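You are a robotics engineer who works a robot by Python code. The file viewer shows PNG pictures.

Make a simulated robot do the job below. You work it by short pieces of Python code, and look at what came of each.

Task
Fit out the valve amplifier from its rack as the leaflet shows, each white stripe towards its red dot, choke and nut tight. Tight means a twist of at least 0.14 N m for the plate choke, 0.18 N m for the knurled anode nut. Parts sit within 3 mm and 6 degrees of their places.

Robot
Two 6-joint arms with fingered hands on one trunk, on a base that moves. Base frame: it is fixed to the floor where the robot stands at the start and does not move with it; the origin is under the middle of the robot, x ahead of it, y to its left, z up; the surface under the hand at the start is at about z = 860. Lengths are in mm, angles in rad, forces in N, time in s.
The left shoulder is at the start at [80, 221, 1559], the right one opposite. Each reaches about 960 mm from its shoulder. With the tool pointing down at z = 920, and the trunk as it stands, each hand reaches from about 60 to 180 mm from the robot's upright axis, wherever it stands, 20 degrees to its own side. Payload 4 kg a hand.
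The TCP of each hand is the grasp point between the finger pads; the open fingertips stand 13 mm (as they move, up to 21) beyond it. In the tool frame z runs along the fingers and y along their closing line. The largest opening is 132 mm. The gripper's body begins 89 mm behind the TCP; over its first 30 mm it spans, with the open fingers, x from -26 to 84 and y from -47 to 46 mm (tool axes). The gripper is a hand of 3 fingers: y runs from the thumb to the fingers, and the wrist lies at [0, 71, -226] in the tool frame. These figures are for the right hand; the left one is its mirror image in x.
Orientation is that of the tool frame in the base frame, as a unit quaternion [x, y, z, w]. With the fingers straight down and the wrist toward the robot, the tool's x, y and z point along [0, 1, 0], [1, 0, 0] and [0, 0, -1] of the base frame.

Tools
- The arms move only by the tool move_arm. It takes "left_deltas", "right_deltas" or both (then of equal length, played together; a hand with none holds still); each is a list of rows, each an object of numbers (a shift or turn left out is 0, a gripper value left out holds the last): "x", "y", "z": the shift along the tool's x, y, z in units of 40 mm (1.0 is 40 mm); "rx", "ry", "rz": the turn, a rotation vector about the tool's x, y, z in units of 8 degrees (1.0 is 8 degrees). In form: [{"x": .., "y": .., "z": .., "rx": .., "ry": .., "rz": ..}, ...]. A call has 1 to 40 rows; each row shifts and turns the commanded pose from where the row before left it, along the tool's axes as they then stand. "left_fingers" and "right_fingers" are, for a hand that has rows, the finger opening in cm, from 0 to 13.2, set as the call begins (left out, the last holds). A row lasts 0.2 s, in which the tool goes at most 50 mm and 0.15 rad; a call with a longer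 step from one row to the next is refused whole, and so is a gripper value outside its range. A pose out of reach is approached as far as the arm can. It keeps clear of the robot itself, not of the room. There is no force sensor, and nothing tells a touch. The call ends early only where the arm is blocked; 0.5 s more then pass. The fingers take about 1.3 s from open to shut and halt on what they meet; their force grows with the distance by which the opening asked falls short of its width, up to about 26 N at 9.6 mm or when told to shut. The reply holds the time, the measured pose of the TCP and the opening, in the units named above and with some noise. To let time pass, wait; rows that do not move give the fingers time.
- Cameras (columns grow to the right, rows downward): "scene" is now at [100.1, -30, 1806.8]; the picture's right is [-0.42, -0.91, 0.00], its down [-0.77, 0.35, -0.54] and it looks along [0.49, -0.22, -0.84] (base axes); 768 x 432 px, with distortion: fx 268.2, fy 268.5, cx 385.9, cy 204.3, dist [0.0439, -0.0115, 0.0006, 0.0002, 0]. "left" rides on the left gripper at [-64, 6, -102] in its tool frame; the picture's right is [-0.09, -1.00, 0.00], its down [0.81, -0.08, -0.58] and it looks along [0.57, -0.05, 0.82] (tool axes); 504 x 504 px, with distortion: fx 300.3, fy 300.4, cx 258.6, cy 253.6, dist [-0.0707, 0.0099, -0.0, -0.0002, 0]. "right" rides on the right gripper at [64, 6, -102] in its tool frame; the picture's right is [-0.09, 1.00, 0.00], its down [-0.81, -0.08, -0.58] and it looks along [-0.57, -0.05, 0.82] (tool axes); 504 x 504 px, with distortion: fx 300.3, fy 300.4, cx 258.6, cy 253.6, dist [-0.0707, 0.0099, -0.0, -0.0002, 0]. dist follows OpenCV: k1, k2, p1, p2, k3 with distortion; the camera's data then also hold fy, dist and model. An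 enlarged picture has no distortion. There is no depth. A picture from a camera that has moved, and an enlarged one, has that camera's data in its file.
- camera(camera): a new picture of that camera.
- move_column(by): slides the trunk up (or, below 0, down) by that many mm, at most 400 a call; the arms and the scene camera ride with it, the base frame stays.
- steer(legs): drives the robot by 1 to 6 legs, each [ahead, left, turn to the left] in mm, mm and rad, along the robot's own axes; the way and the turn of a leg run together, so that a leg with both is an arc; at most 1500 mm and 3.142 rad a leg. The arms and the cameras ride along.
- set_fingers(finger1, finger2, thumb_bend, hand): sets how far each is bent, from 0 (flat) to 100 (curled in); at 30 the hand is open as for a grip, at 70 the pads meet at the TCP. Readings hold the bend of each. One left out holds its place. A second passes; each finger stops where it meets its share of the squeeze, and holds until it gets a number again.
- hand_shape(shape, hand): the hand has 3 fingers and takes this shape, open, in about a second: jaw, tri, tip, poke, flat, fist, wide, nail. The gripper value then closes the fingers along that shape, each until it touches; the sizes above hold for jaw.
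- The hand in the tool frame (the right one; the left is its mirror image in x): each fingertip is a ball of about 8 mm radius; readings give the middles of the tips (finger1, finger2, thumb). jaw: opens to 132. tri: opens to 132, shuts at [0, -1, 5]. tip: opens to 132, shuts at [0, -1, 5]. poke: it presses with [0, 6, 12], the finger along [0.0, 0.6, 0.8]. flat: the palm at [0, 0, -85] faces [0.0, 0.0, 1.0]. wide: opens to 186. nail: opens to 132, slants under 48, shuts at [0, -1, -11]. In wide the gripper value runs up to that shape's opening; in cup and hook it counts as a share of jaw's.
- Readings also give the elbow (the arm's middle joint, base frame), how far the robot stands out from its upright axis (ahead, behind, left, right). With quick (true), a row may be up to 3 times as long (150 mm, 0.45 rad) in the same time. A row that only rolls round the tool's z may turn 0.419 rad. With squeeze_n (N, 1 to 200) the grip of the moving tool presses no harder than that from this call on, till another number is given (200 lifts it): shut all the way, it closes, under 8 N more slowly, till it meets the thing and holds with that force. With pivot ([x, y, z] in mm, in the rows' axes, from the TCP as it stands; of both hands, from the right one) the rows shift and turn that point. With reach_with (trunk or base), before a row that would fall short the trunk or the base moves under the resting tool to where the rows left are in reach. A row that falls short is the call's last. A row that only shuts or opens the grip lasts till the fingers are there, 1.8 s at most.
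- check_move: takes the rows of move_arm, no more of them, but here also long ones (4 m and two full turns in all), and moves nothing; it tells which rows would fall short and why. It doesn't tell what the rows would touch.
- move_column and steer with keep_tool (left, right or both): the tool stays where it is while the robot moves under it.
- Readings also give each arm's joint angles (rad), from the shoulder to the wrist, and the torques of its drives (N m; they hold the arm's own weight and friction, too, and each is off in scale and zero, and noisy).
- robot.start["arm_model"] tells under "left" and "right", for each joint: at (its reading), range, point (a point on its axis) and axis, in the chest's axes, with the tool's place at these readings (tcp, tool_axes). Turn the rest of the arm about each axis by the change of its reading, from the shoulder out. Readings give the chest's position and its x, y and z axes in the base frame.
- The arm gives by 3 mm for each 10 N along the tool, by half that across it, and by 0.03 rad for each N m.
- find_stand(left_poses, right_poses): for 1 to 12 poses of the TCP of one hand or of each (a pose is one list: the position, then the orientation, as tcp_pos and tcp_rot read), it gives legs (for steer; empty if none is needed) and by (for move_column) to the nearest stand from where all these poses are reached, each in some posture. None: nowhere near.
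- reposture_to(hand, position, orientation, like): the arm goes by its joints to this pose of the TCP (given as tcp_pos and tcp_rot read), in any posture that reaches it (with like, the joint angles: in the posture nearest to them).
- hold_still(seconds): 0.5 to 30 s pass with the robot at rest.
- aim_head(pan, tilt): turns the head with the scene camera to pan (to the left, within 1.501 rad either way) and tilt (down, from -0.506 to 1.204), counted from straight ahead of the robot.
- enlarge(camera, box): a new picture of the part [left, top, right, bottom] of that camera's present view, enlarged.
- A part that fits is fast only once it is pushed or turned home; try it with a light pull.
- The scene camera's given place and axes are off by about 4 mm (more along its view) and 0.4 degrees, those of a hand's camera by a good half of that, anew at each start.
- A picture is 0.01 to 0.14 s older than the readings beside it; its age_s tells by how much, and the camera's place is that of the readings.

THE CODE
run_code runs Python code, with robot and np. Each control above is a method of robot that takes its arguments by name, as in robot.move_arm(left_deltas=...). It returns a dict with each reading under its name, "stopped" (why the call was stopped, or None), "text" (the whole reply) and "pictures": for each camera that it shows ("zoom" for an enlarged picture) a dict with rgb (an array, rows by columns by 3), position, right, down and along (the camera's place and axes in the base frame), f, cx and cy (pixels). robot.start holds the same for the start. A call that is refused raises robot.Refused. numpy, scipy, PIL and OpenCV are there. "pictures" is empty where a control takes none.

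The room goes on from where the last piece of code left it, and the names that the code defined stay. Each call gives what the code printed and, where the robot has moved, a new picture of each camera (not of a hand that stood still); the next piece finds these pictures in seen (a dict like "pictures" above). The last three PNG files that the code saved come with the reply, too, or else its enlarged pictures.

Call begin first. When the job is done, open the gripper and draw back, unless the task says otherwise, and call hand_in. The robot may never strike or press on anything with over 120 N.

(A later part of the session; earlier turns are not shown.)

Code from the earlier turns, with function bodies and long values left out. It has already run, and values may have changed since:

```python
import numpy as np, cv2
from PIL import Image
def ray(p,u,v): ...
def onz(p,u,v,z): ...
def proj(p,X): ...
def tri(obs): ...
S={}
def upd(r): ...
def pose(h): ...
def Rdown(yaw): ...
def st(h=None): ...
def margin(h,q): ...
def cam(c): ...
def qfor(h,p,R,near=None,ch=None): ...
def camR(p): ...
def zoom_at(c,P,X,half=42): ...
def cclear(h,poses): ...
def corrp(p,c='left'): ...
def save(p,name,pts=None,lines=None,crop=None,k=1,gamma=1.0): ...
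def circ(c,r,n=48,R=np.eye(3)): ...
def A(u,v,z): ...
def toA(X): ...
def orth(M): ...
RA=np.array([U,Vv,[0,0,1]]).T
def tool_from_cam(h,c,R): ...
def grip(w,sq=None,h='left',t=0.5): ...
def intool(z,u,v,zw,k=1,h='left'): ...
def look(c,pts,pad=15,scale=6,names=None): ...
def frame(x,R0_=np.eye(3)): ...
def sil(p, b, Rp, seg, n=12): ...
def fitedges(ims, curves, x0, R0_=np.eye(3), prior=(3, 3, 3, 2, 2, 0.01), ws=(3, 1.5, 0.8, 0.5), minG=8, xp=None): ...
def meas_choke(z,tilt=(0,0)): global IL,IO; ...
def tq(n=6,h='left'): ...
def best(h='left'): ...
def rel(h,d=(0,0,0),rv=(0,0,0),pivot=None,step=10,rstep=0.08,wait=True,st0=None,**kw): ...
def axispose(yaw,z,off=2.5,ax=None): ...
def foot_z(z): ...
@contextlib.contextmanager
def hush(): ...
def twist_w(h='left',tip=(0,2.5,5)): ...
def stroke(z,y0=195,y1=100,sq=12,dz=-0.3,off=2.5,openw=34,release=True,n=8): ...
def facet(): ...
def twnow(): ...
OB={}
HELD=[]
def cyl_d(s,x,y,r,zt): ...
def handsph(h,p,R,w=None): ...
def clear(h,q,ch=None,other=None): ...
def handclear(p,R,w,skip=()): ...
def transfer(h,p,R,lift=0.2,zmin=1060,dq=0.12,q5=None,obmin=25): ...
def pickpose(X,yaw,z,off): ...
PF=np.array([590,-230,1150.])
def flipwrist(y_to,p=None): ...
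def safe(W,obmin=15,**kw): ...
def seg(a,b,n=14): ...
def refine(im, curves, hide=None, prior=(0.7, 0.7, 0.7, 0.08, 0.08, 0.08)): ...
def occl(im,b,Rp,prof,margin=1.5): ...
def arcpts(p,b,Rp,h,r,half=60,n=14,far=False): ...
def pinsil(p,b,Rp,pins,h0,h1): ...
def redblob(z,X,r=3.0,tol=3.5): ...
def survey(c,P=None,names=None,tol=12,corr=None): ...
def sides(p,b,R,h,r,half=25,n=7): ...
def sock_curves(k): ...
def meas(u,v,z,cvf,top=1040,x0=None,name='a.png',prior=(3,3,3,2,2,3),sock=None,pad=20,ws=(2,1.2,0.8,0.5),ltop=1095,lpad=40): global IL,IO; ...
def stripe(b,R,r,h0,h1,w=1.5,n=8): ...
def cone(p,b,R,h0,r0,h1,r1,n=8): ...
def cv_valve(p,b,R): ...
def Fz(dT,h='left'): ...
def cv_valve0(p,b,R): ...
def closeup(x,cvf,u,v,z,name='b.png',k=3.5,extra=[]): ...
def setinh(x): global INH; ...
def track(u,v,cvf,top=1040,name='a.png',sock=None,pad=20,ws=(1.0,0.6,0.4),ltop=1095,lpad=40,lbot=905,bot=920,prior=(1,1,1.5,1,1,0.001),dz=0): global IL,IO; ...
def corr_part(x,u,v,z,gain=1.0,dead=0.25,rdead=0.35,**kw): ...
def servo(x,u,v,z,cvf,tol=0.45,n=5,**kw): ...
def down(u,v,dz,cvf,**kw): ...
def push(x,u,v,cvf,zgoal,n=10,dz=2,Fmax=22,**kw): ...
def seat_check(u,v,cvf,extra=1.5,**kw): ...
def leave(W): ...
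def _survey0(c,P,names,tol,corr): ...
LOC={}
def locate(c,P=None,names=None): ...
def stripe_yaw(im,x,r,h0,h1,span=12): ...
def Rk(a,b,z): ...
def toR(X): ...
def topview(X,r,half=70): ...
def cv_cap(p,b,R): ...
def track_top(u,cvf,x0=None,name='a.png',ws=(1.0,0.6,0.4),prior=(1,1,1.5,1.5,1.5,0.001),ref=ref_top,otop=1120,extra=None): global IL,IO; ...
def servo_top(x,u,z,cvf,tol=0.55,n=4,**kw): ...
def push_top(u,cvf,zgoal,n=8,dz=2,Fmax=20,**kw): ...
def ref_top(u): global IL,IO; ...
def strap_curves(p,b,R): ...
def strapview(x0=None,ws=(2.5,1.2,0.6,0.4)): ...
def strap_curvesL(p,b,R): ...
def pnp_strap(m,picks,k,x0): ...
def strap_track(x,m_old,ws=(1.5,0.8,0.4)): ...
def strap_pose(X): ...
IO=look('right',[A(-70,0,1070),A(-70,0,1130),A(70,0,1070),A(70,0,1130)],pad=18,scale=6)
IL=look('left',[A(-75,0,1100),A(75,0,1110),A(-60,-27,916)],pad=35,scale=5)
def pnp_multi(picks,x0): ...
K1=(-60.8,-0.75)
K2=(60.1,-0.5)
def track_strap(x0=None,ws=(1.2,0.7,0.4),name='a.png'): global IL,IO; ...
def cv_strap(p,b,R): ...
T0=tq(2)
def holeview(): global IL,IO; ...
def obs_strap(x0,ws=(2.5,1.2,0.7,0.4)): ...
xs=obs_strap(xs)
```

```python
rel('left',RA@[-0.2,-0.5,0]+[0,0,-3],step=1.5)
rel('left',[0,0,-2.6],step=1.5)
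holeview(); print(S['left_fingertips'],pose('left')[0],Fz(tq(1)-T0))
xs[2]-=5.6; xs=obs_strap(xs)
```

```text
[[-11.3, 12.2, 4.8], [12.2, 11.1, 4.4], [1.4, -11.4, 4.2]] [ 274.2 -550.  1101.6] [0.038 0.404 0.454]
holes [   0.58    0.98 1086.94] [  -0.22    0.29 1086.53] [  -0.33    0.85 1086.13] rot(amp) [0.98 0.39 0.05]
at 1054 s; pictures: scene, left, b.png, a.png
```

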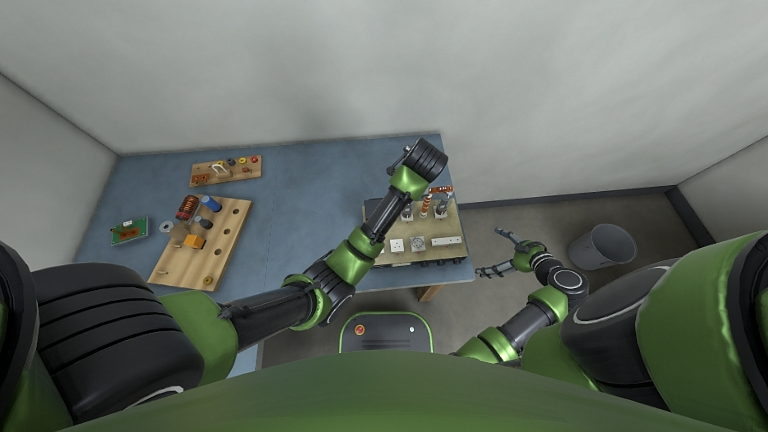

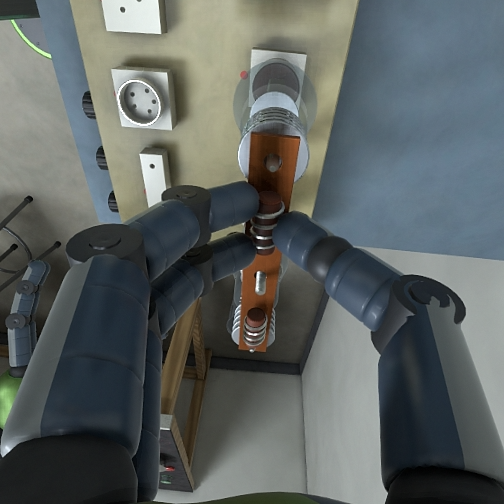

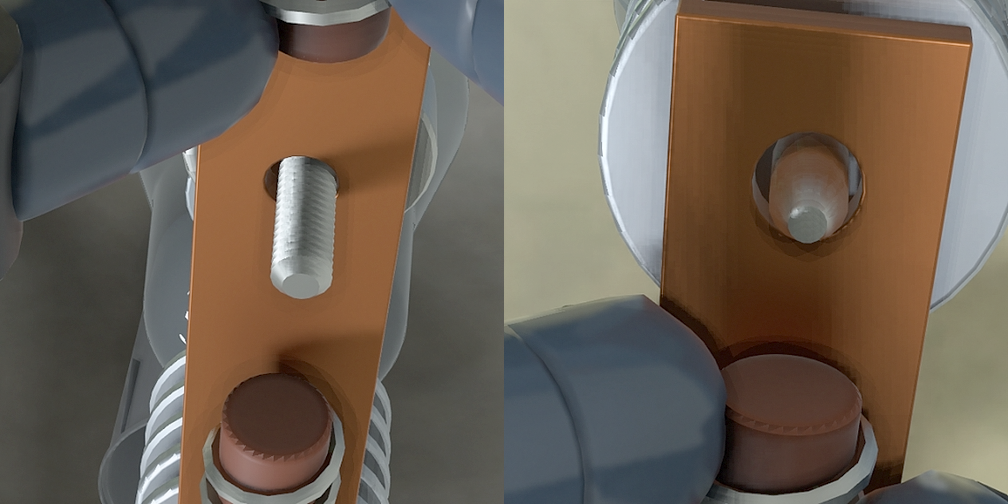

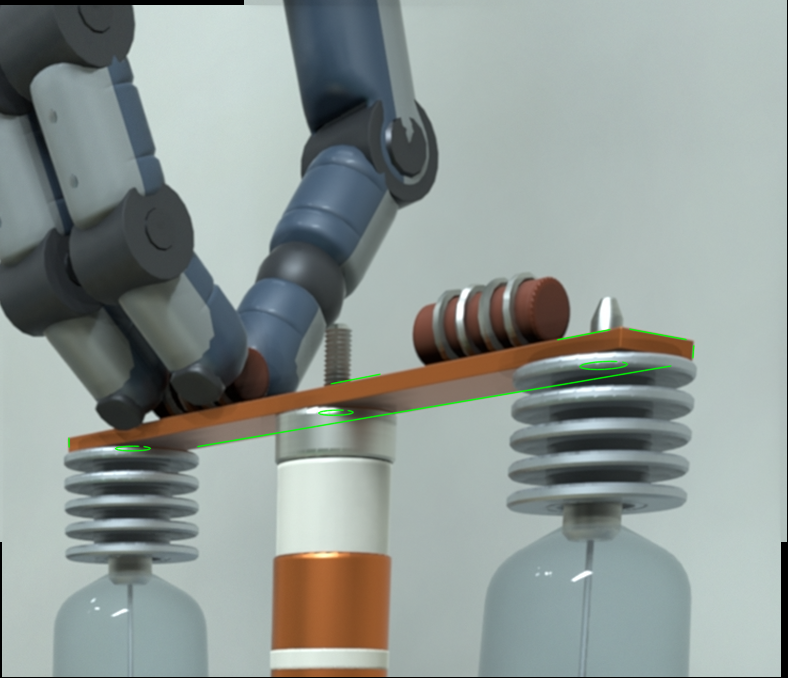

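```python
rel('left',[0,0,-0.7],step=1.5)
grip(20,t=1); HELD[:]=[]
holeview(); xs[2]-=0.7; xs=obs_strap(xs); Image.open('a.png').save('c.png')
rel('left',[0,0,12],step=4); 
rel('left',[0,0,25],step=10); 
holeview(); xs=obs_strap(xs); st('left')
```

```text
grip 19.5 [[-12.1, 16.7, 4.6], [11.9, 17.7, 5.1], [0.5, -18.7, 4.1]] [64.0, 64.0, 64.0]
holes [   0.56    1.1  1086.5 ] [  -0.24    0.28 1086.24] [  -0.34    0.7  1085.98] rot(amp) [ 0.04  0.25 -0.07]
holes [   0.5     1.12 1086.89] [  -0.3     0.39 1086.45] [  -0.4     0.91 1086.01] rot(amp) [-0.29  0.42  0.02]
left p [ 274.3 -549.1 1138.4] y [-0.682  0.731  0.039] z [-0.098 -0.039 -0.994] w 19.7 q [-0.717, 0.321, 0.0, 1.817, -0.396, -1.587, -2.428]
base [46.4, -99.1, -0.897] chest [45.3, -101.2, 1558.4] t 1059.9 stopped None
at 1060 s; pictures: scene, left, c.png, b.png, a.png
```

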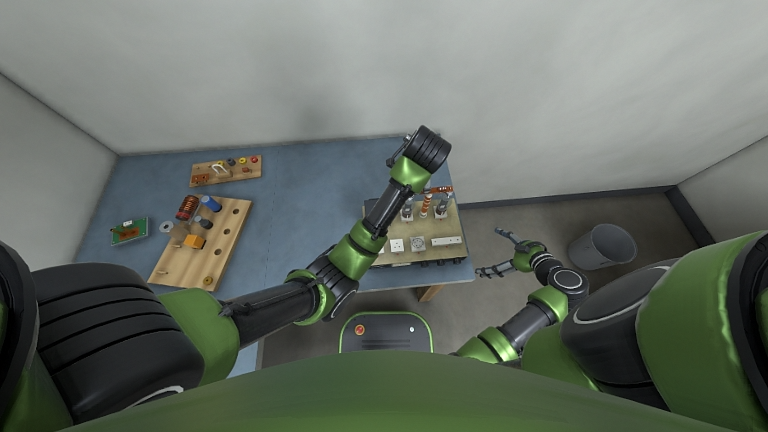

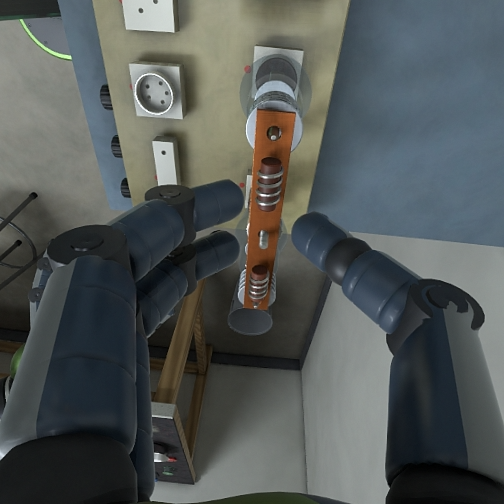

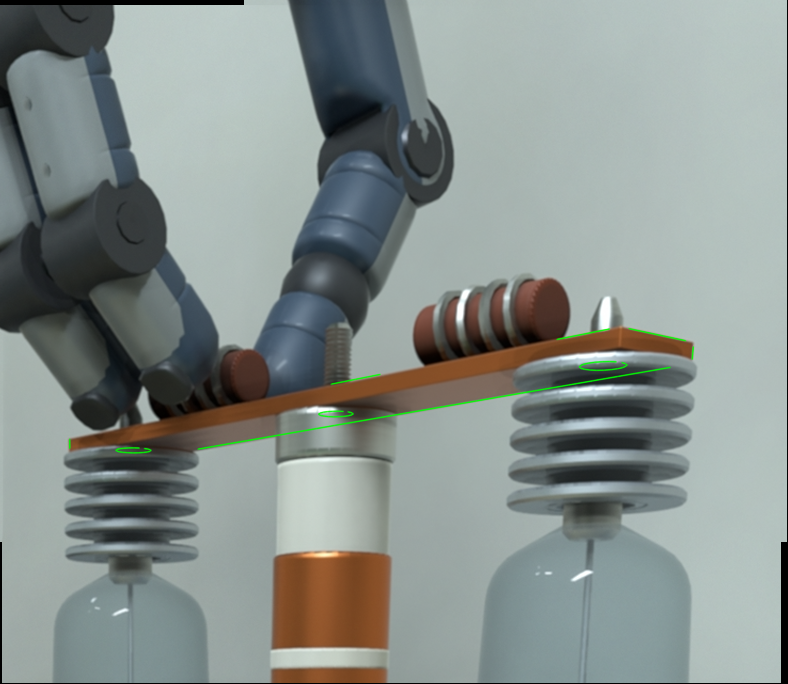

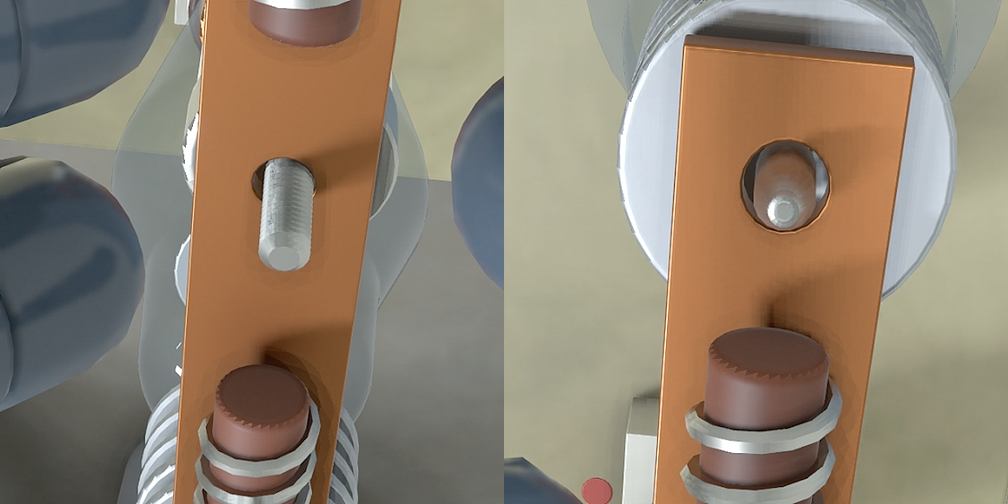

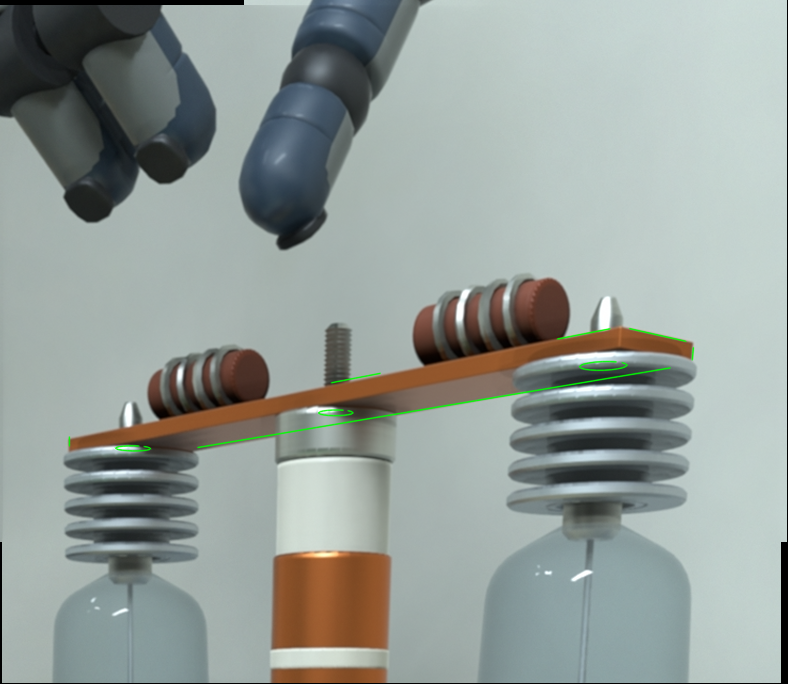

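```python
for i,u in enumerate((-43,-28,28,43)): OB['res%d'%i]=(*A(u,0,0)[:2],9,1103)
NUT=np.array([668.5,37.4,898.4])
rel('left',[0,0,12],step=10)
W=[(np.array([410,-350,1160.]),Rdown(170)),(PF,Rdown(212))]
print(cclear('left',W))
safe(W,obmin=15)
for y in (220,240,260,280):
    for z in (1060,1000,900): print(y,z,cclear('left',[(np.array([660,-60,1090.]),Rdown(230)),(np.r_[NUT[:2],z],Rdown(y))]))
```

```text
{'leaf': 181, 'wall': 335, 'z': 1119, 'arm': 173, 'ob': 37, 'err': np.float64(0.0), 'margin': 0.07}
{'leaf': 181, 'wall': 335, 'z': 1119, 'arm': 173, 'ob': 37, 'err': np.float64(0.0), 'margin': 0.07}
220 1060 {'leaf': 98, 'wall': 381, 'z': 1038, 'arm': 232, 'ob': 147, 'err': np.float64(0.0), 'margin': 0.1}
220 1000 {'leaf': 97, 'wall': 381, 'z': 978, 'arm': 220, 'ob': 87, 'err': np.float64(0.0), 'margin': 0.1}
220 900 {'leaf': 91, 'wall': 381, 'z': 878, 'arm': 217, 'ob': -5, 'err': np.float64(0.0), 'margin': 0.1}
240 1060 {'leaf': 98, 'wall': 381, 'z': 1038, 'arm': 242, 'ob': 147, 'err': np.float64(0.0), 'margin': 0.1}
240 1000 {'leaf': 95, 'wall': 381, 'z': 978, 'arm': 235, 'ob': 87, 'err': np.float64(0.0), 'margin': 0.1}
240 900 {'leaf': 92, 'wall': 381, 'z': 878, 'arm': 229, 'ob': -5, 'err': np.float64(0.0), 'margin': 0.1}
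260 1060 {'leaf': 99, 'wall': 381, 'z': 1038, 'arm': 242, 'ob': 147, 'err': np.float64(0.0), 'margin': 0.1}
260 1000 {'leaf': 94, 'wall': 381, 'z': 978, 'arm': 242, 'ob': 87, 'err': np.float64(0.0), 'margin': 0.1}
260 900 {'leaf': 89, 'wall': 381, 'z': 878, 'arm': 238, 'ob': -5, 'err': np.float64(0.0), 'margin': 0.1}
280 1060 {'leaf': 100, 'wall': 381, 'z': 1038, 'arm': 242, 'ob': 147, 'err': np.float64(0.0), 'margin': 0.01}
280 1000 {'leaf': 92, 'wall': 381, 'z': 978, 'arm': 242, 'ob': 87, 'err': np.float64(0.0), 'margin': 0.1}
280 900 {'leaf': 87, 'wall': 381, 'z': 878, 'arm': 242, 'ob': -5, 'err': np.float64(0.0), 'margin': 0.1}
at 1066 s; pictures: scene, left
```

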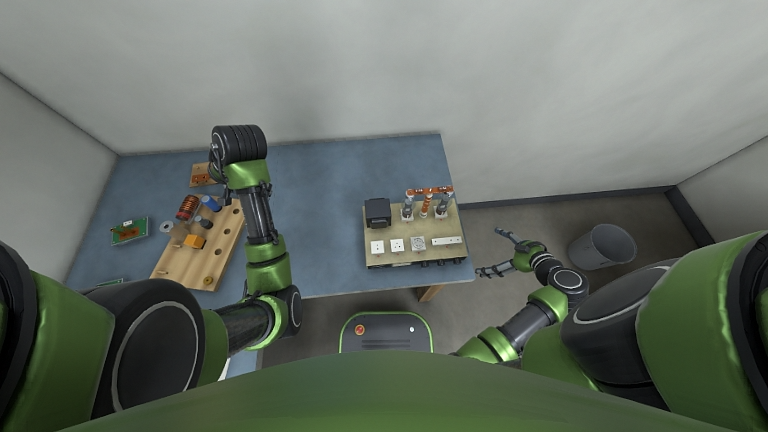

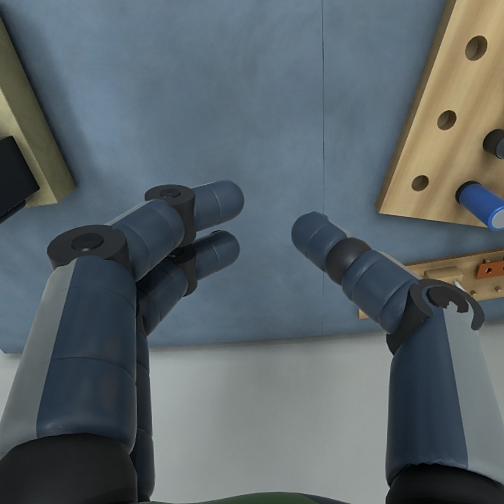

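```python
ims=[]
for sh in ('tip','tri','nail','jaw'):
    upd(robot.hand_shape(shape=sh,hand='left')); print(sh); grip(26,t=1.2)
    ims.append(cam('left')['rgb'])
Image.fromarray(np.vstack([np.hstack(ims[:2]),np.hstack(ims[2:])])).save('a.png')
```

```text
tip
grip 25.6 [[-11.7, 21.0, 5.7], [11.6, 21.1, 4.9], [-0.3, -22.7, 3.4]] [62.0, 62.0, 62.0]
tri
grip 26.4 [[-12.1, 20.5, 4.8], [11.4, 20.9, 5.0], [-0.5, -22.0, 4.6]] [62.0, 62.0, 62.0]
nail
grip 27.0 [[-12.4, 20.7, -11.4], [11.7, 20.5, -10.8], [-0.1, -22.4, -13.0]] [67.0, 68.0, 48.0]
jaw
grip 24.7 [[-12.5, 21.0, 4.8], [12.1, 20.3, 6.3], [0.4, -22.0, 3.9]] [62.0, 62.0, 62.0]
at 1085 s; pictures: scene, left, a.png
```

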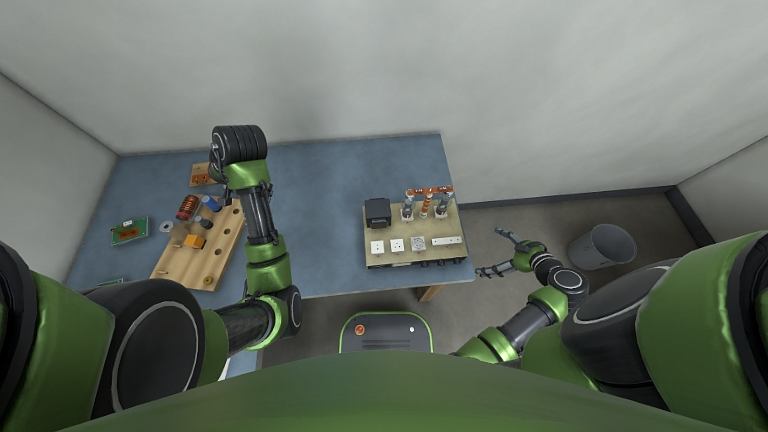

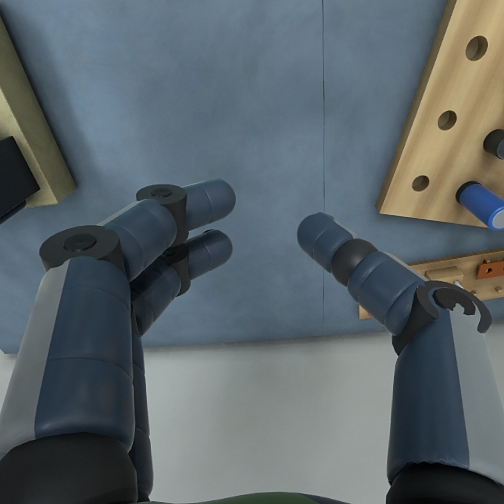

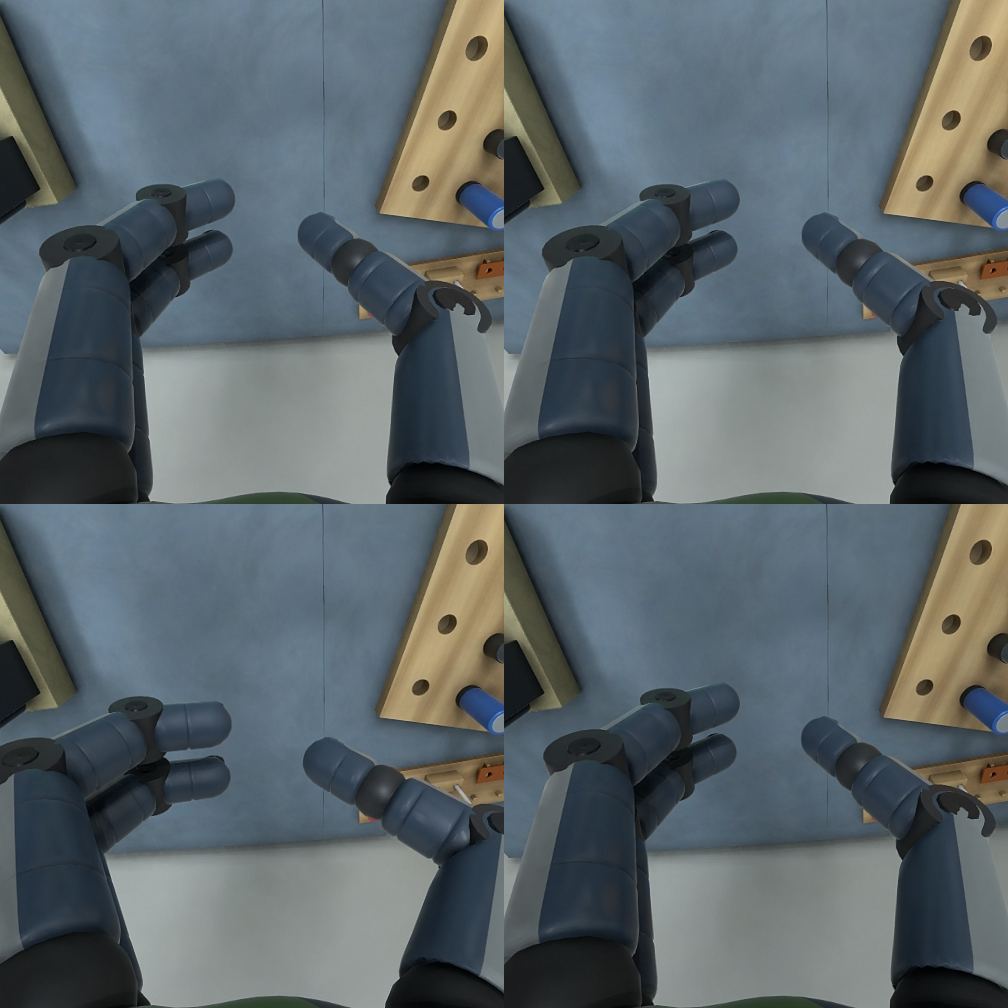

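```python
grip(90)
R=Rdown(250); p=np.r_[NUT[:2],985]-95*R[:,0]
safe([(np.array([640,-60,1090.]),Rdown(235)),(p+[0,0,60],R),(p,R)])
P=cam('left'); z1=corrp(zoom_at('left',P,NUT-[0,0,6],42)); save(z1,'b.png',k=1.8,lines=[circ(NUT,13)])
```

```text
grip 90.8 [[-12.4, 53.3, 6.0], [12.5, 52.7, 5.3], [-0.1, -54.1, 3.1]] [43.0, 43.0, 42.0]
{'leaf': 45, 'wall': 384, 'z': 963, 'arm': 165, 'ob': 108, 'err': np.float64(0.0), 'margin': 0.09}
at 1090 s; pictures: scene, left, b.png
```

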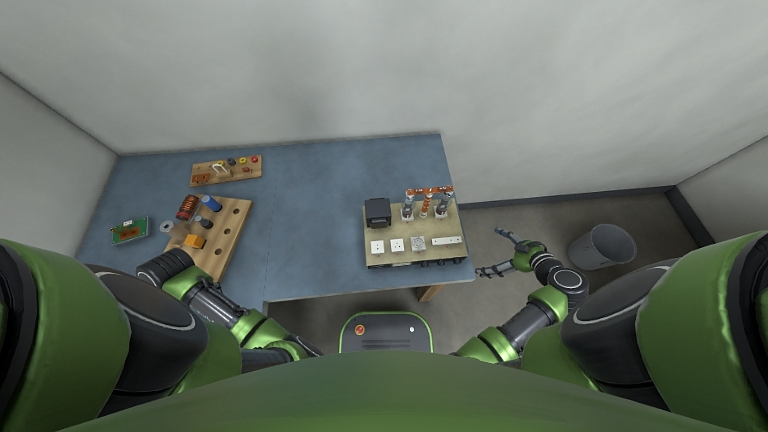

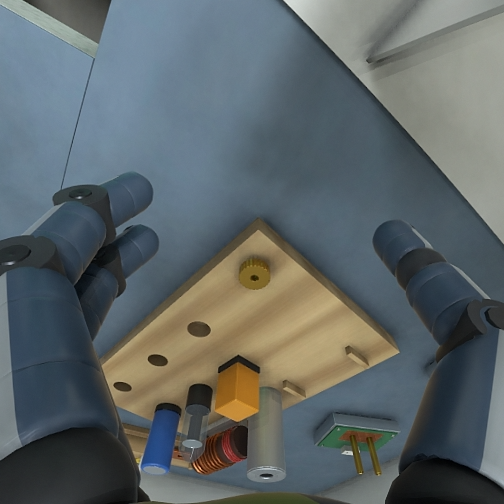

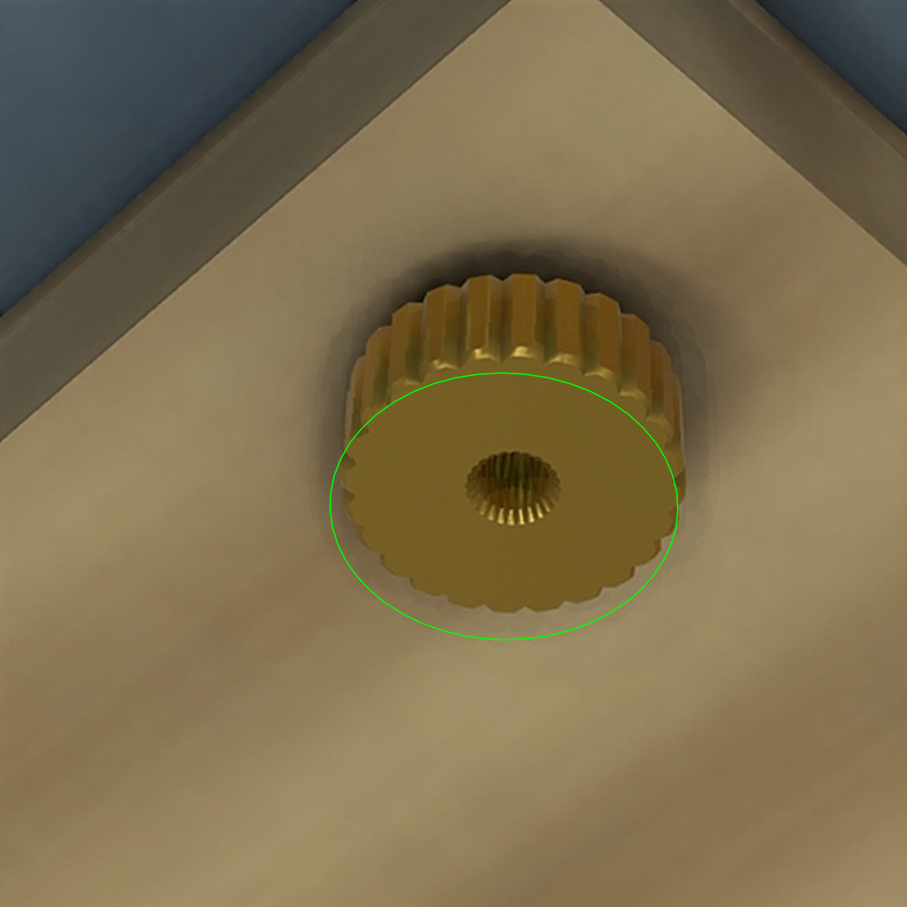

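```python
grip(44)
R=Rdown(250); p=np.r_[NUT[:2],945]-1.5*R[:,1]
safe([(p+[0,0,30],R),(p,R)])
P=cam('left'); z2=corrp(zoom_at('left',P,NUT-[0,0,4],46))
cvn=lambda p,b,R:[circ(b,3.5,24)[:-1]]
X,e=tri([(z1,513.5/1.8,488/1.8),(z2,*proj(z2,NUT))]); print(X,e)
save(z2,'b.png',k=1.8,lines=[circ(NUT,13),circ(NUT,3.5)])
```

```text
grip 43.6 [[-11.9, 30.3, 4.0], [11.6, 30.1, 4.9], [-0.1, -30.6, 4.1]] [57.0, 57.0, 57.0]
{'leaf': 83, 'wall': 399, 'z': 923, 'arm': 193, 'ob': 35, 'err': np.float64(0.0), 'margin': 0.52}
[670.607  37.207 893.358] [0.36, 0.36]
at 1094 s; pictures: scene, left, b.png
```

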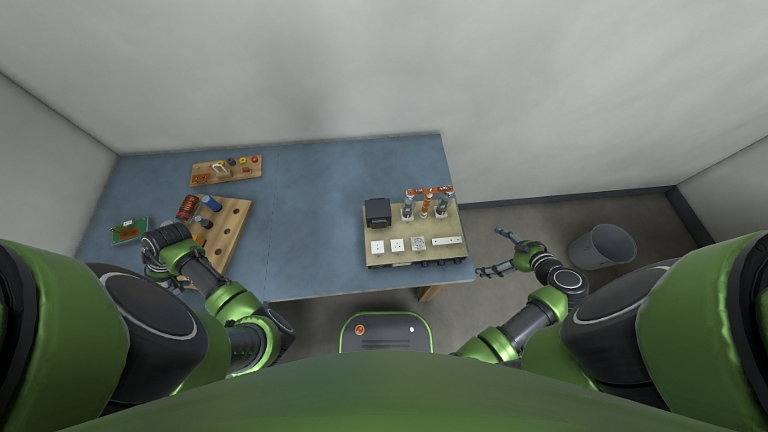

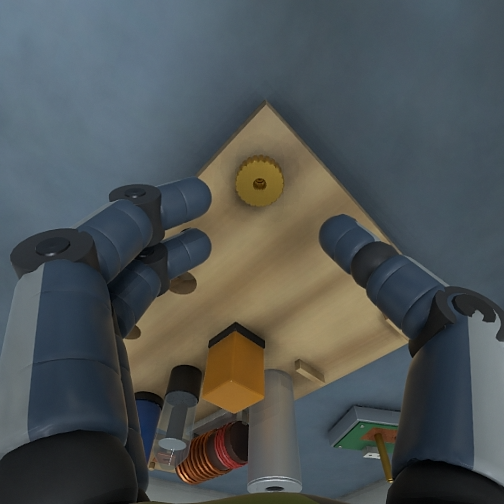

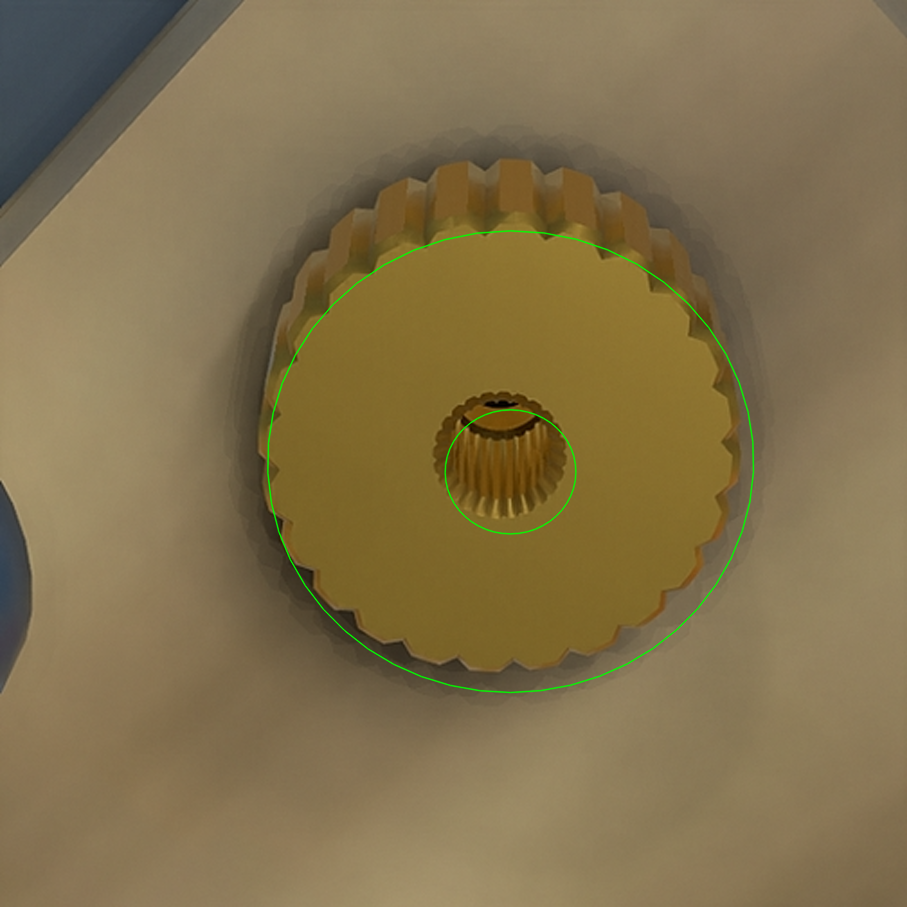

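```python
X,e=tri([(z1,513.5/1.8,488/1.8),(z2,500/1.8,455/1.8)]); print(X,e)
for z,pts in ((z1,[(342,480),(685,490),(520,275),(522,352)]),(z2,[(261,440),(740,460),(515,160),(515,222)])):
    a=onz(z,pts[0][0]/1.8,pts[0][1]/1.8,X[2]-1); b=onz(z,pts[1][0]/1.8,pts[1][1]/1.8,X[2]-1); print('D',np.linalg.norm(a-b))
    w=z['position'][:2]-X[:2]; w/=np.linalg.norm(w); E=X[:2]+12.8*w
    for u,v in pts[2:]:
        o,d=ray(z,u/1.8,v/1.8); t=((E-o[:2])@d[:2])/(d[:2]@d[:2]); print('  z',(o+t*d)[2].round(1))
NUT=X.copy(); print(intool(z2,500,455,NUT[2],1.8))
save(z2,'b.png',k=1.8,lines=[circ(NUT,12.8),circ(NUT,3.5)])
```

```text
[668.749  37.455 895.574] [0.65, 0.65]
D 26.043068542996885
  z 885.8
  z 895.4
D 26.219431382080487
  z 885.1
  z 895.8
[-0.021  2.69  50.293]
at 1094 s; pictures: b.png
```

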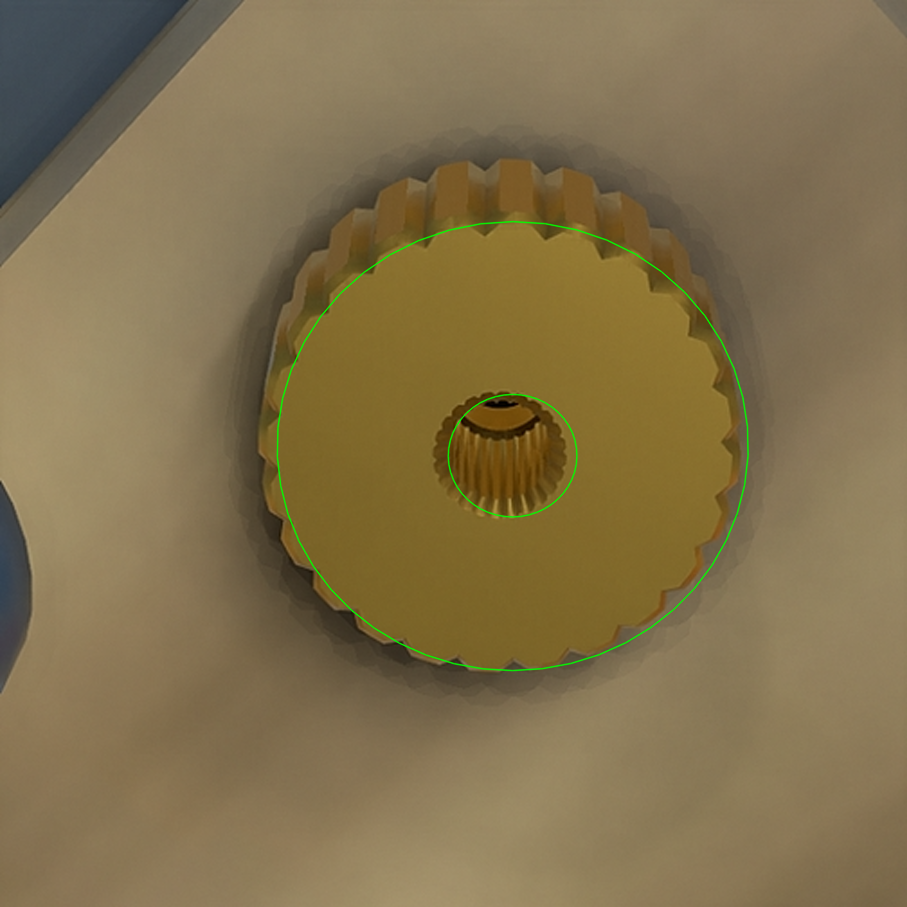

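```python
import time
def nutview(X,half=62):
    P=cam('left'); z=corrp(zoom_at('left',P,X,half)); z['cam']='left'
    def cv(p,b,R): return [circ(b,3.65,24)[:-1],arcpts(p,b,R,-0.6,12.8,80,30,far=True),*sil(p,b,R,(-9,-2,12.9),6),arcpts(p,b,R,-10.6,12.8,60,24)]
    with hush(): x=fitedges([z],cv,np.r_[X,0,0,0],prior=(3,3,2,.001,.001,.001),ws=(2.0,1.2,0.7,0.4))
    p,R=tool_from_cam('left',z['position'],orth(camR(z))); o=R.T@(x[:3]-p); print('top at',x[:3].round(1),'in tool',o.round(2))
    save(z,'a.png',k=1.6,lines=cv(z,x[:3],np.eye(3))); return o,x[:3]
R=Rdown(250)
rel('left',R@[0,1.1,0]+[0,0,-28],step=10)
o,X=nutview(NUT+[0,0,0.8]); st('left')
```

```text
top at [669.2  37.8 897.6] in tool [ 0.25  2.18 20.34]
left p [670.3  38.2 918.3] y [-0.344 -0.939  0.   ] z [-0.002  0.    -1.   ] w 43.6 q [0.888, -0.009, 0.0, 1.576, -0.67, -1.351, -1.834]
base [46.4, -99.1, -0.897] chest [46.8, -99.8, 1558.3] t 1095.9 stopped None
at 1096 s; pictures: scene, left, a.png
```

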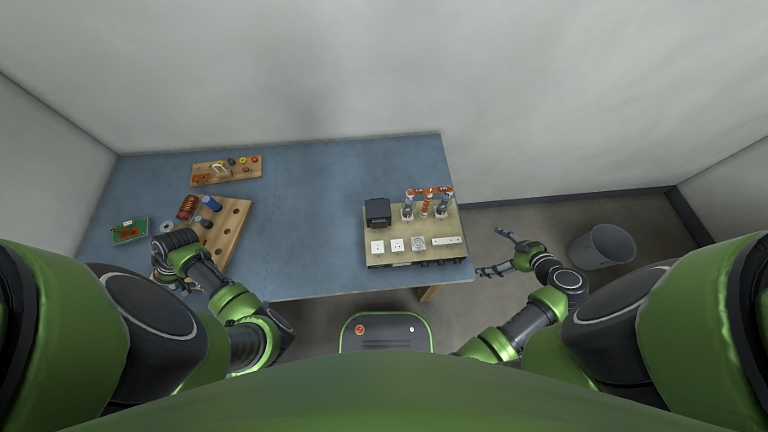

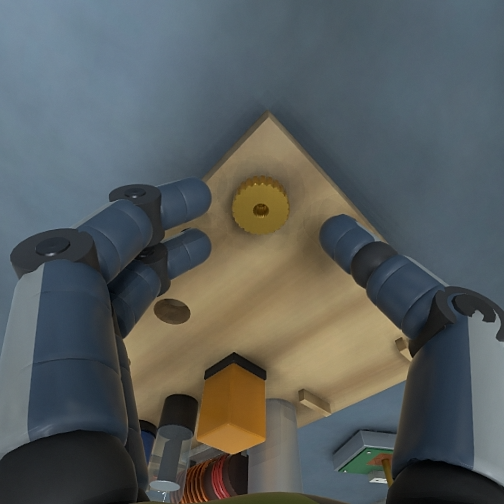

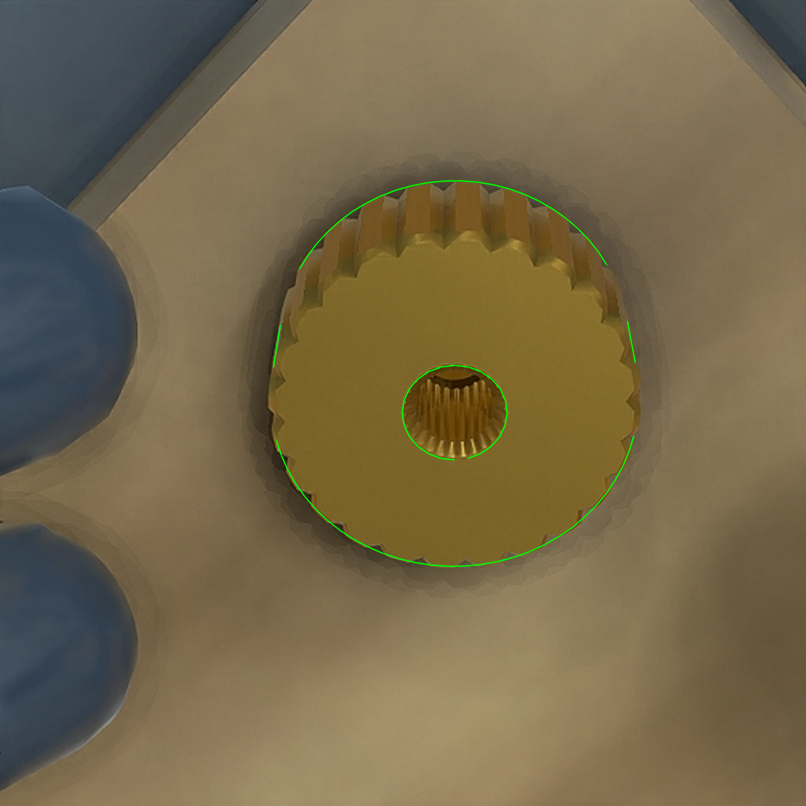

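```python
rel('left',R@[0.2,0.5,0]+[0,0,-19.6],step=6)
o,X=nutview(X)
grip(30); grip(0,sq=5,t=1); grip(0,sq=14)
o,X=nutview(X); st('left')
```

```text
top at [668.1  36.6 897.2] in tool [-0.82  1.88  1.52]
grip 29.4 [[-12.7, 23.3, 4.8], [12.4, 23.3, 5.1], [-0.3, -23.8, 4.8]] [61.0, 61.0, 61.0]
grip 17.1 [[-12.4, 16.8, 6.2], [11.6, 15.9, 5.3], [0.0, -18.1, 4.2]] [64.0, 65.0, 64.0]
grip 17.2 [[-11.9, 17.0, 5.0], [11.3, 14.9, 4.8], [0.1, -15.8, 3.2]] [65.0, 66.0, 65.0]
top at [668.3  35.6 897.1] in tool [-0.22  2.73  1.47]
left p [670.3  38.  898.4] y [-0.344 -0.939  0.   ] z [-0.002  0.    -1.   ] w 17.2 q [0.887, 0.002, 0.0, 1.508, -0.679, -1.307, -1.796]
base [46.4, -99.1, -0.897] chest [46.9, -99.8, 1558.3] t 1102.6 stopped None
at 1103 s; pictures: scene, left, a.png
```

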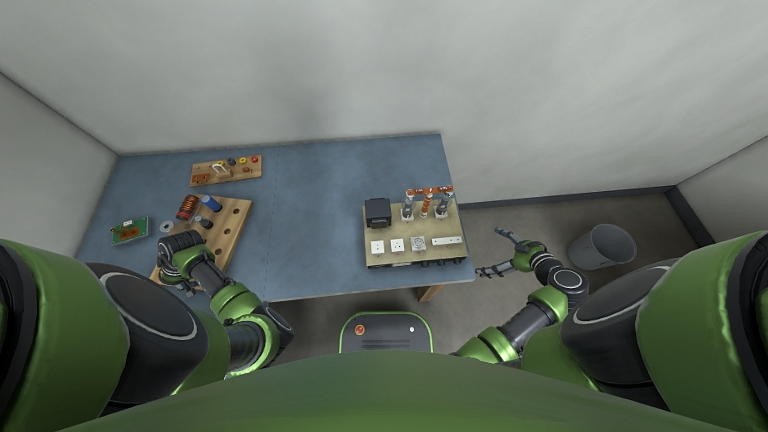

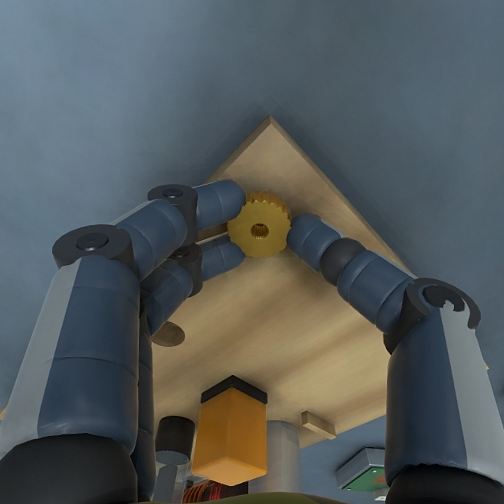

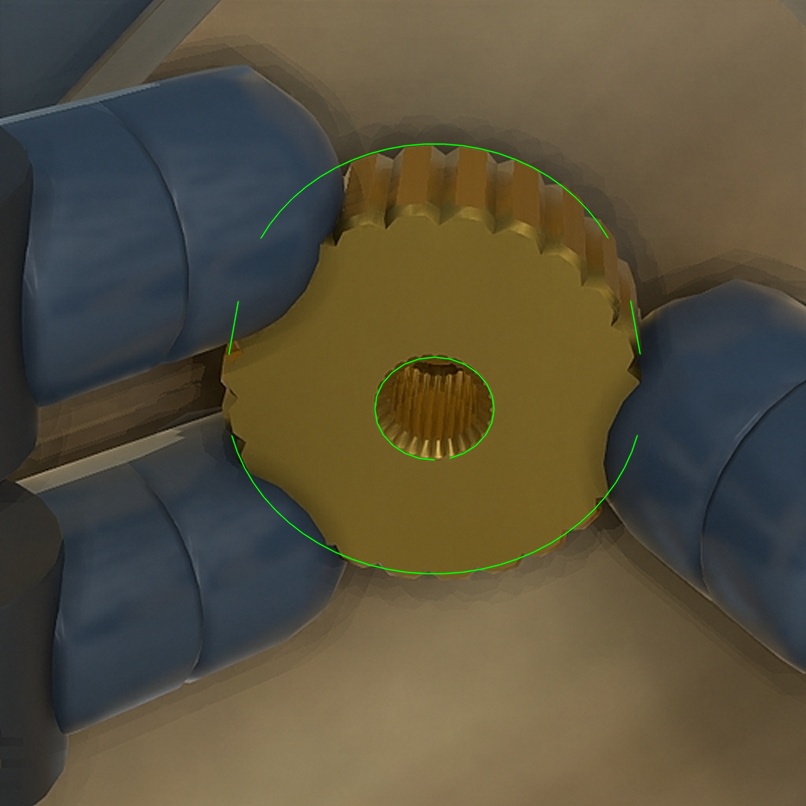

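```python
del OB['nut']
rel('left',[0,0,8],step=4); rel('left',[0,0,22],step=8)
o,X=nutview(X+[0,0,30]); st('left'); print(S['left_fingertips'])
```

```text
top at [667.8  36.  926.1] in tool [-0.24  2.72  1.28]
left p [670.3  37.9 927.7] y [-0.344 -0.939  0.001] z [-0.004  0.001 -1.   ] w 17.2 q [0.887, -0.01, 0.0, 1.607, -0.667, -1.375, -1.854]
base [46.4, -99.1, -0.897] chest [46.9, -99.8, 1558.3] t 1105.5 stopped None
[[-11.9, 17.0, 5.0], [11.3, 14.9, 4.8], [0.1, -15.8, 3.2]]
at 1105 s; pictures: scene, left, a.png
```

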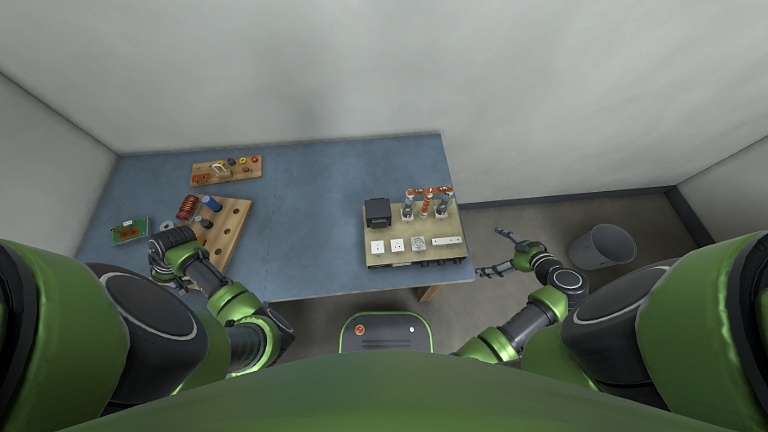

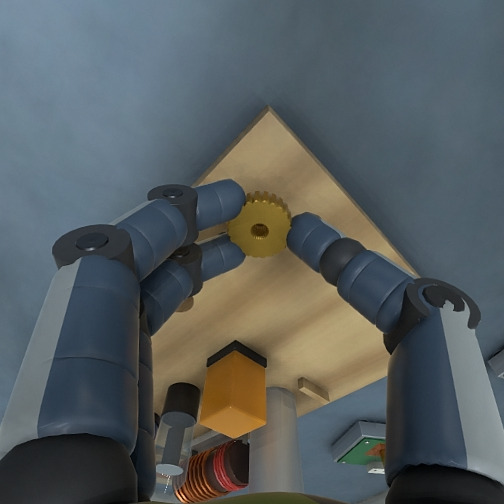

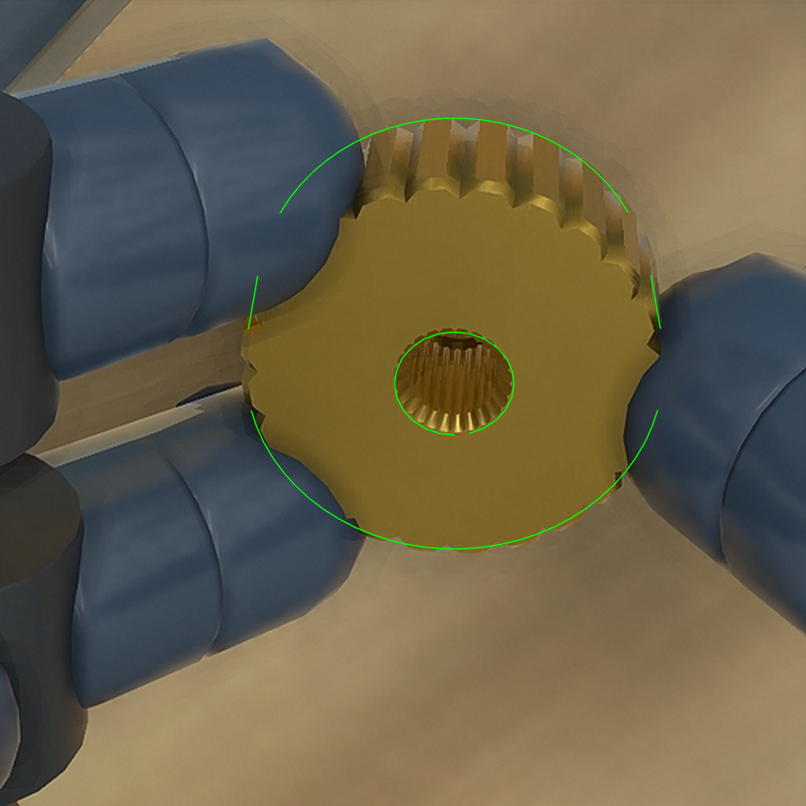

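```python
HELD[:]=[(0,2.7,8,15)]
AX=A(0,0,0)
for z in (1140,1118,1105):
    out=[]
    for y in range(85,200,10):
        p,R=axispose(y,z,2.7); q=qfor('left',p,R,near=np.array([-0.717,0.321,0,1.817,-0.396,-1.587,-2.428])); out.append((y,None if q is None else round(margin('left',q),2)))
    print(z,out)
W=[(np.r_[NUT[:2],1030],Rdown(250)),(np.array([640,-60,1100.]),Rdown(235)),(PF,Rdown(212)),(np.array([410,-350,1160.]),Rdown(170)),axispose(150,1150,2.7),axispose(150,1128,2.7)]
safe(W,obmin=3); st('left')
with hush(): IO=look('right',[A(-55,0,1075),A(-55,0,1135),A(55,0,1075),A(55,0,1135)],pad=16,scale=6); IL=look('left',[A(0,0,1130),A(-60,0,1090),A(0,0,1090)],pad=40,scale=5)
save(IO,'a.png',k=1.3); save(IL,'b.png'); print(LOC)
```

```text
1140 [(85, None), (95, None), (105, 0.15), (115, 0.32), (125, 0.48), (135, 0.41), (145, 0.33), (155, 0.25), (165, 0.16), (175, 0.07), (185, None), (195, None)]
1118 [(85, None), (95, None), (105, 0.16), (115, 0.34), (125, 0.5), (135, 0.46), (145, 0.38), (155, 0.29), (165, 0.2), (175, 0.11), (185, 0.02), (195, None)]
1105 [(85, None), (95, None), (105, 0.17), (115, 0.35), (125, 0.52), (135, 0.49), (145, 0.41), (155, 0.32), (165, 0.23), (175, 0.13), (185, 0.04), (195, None)]
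{'leaf': 92, 'wall': 329, 'z': 940, 'arm': 151, 'heldz': 939, 'ob': 4, 'err': np.float64(0.0), 'margin': 0.07}
left p [ 251.6 -577.1 1127.4] y [-0.867  0.498 -0.004] z [ 0.004 -0.002 -1.   ] w 17.2 q [-0.826, 0.449, 0.0, 1.578, -0.653, -1.696, -2.135]
base [46.4, -99.1, -0.897] chest [45.8, -102.6, 1558.5] t 1114.2 stopped None
{'right': ['cap', 'coil', 'd_cap', 'd_coil', 'd_relay', 'd_small', 'd_v1', 'd_v2', 'relay'], 'left': ['coil', 'd_v2']}
at 1114 s; pictures: scene, left, a.png, b.png
```

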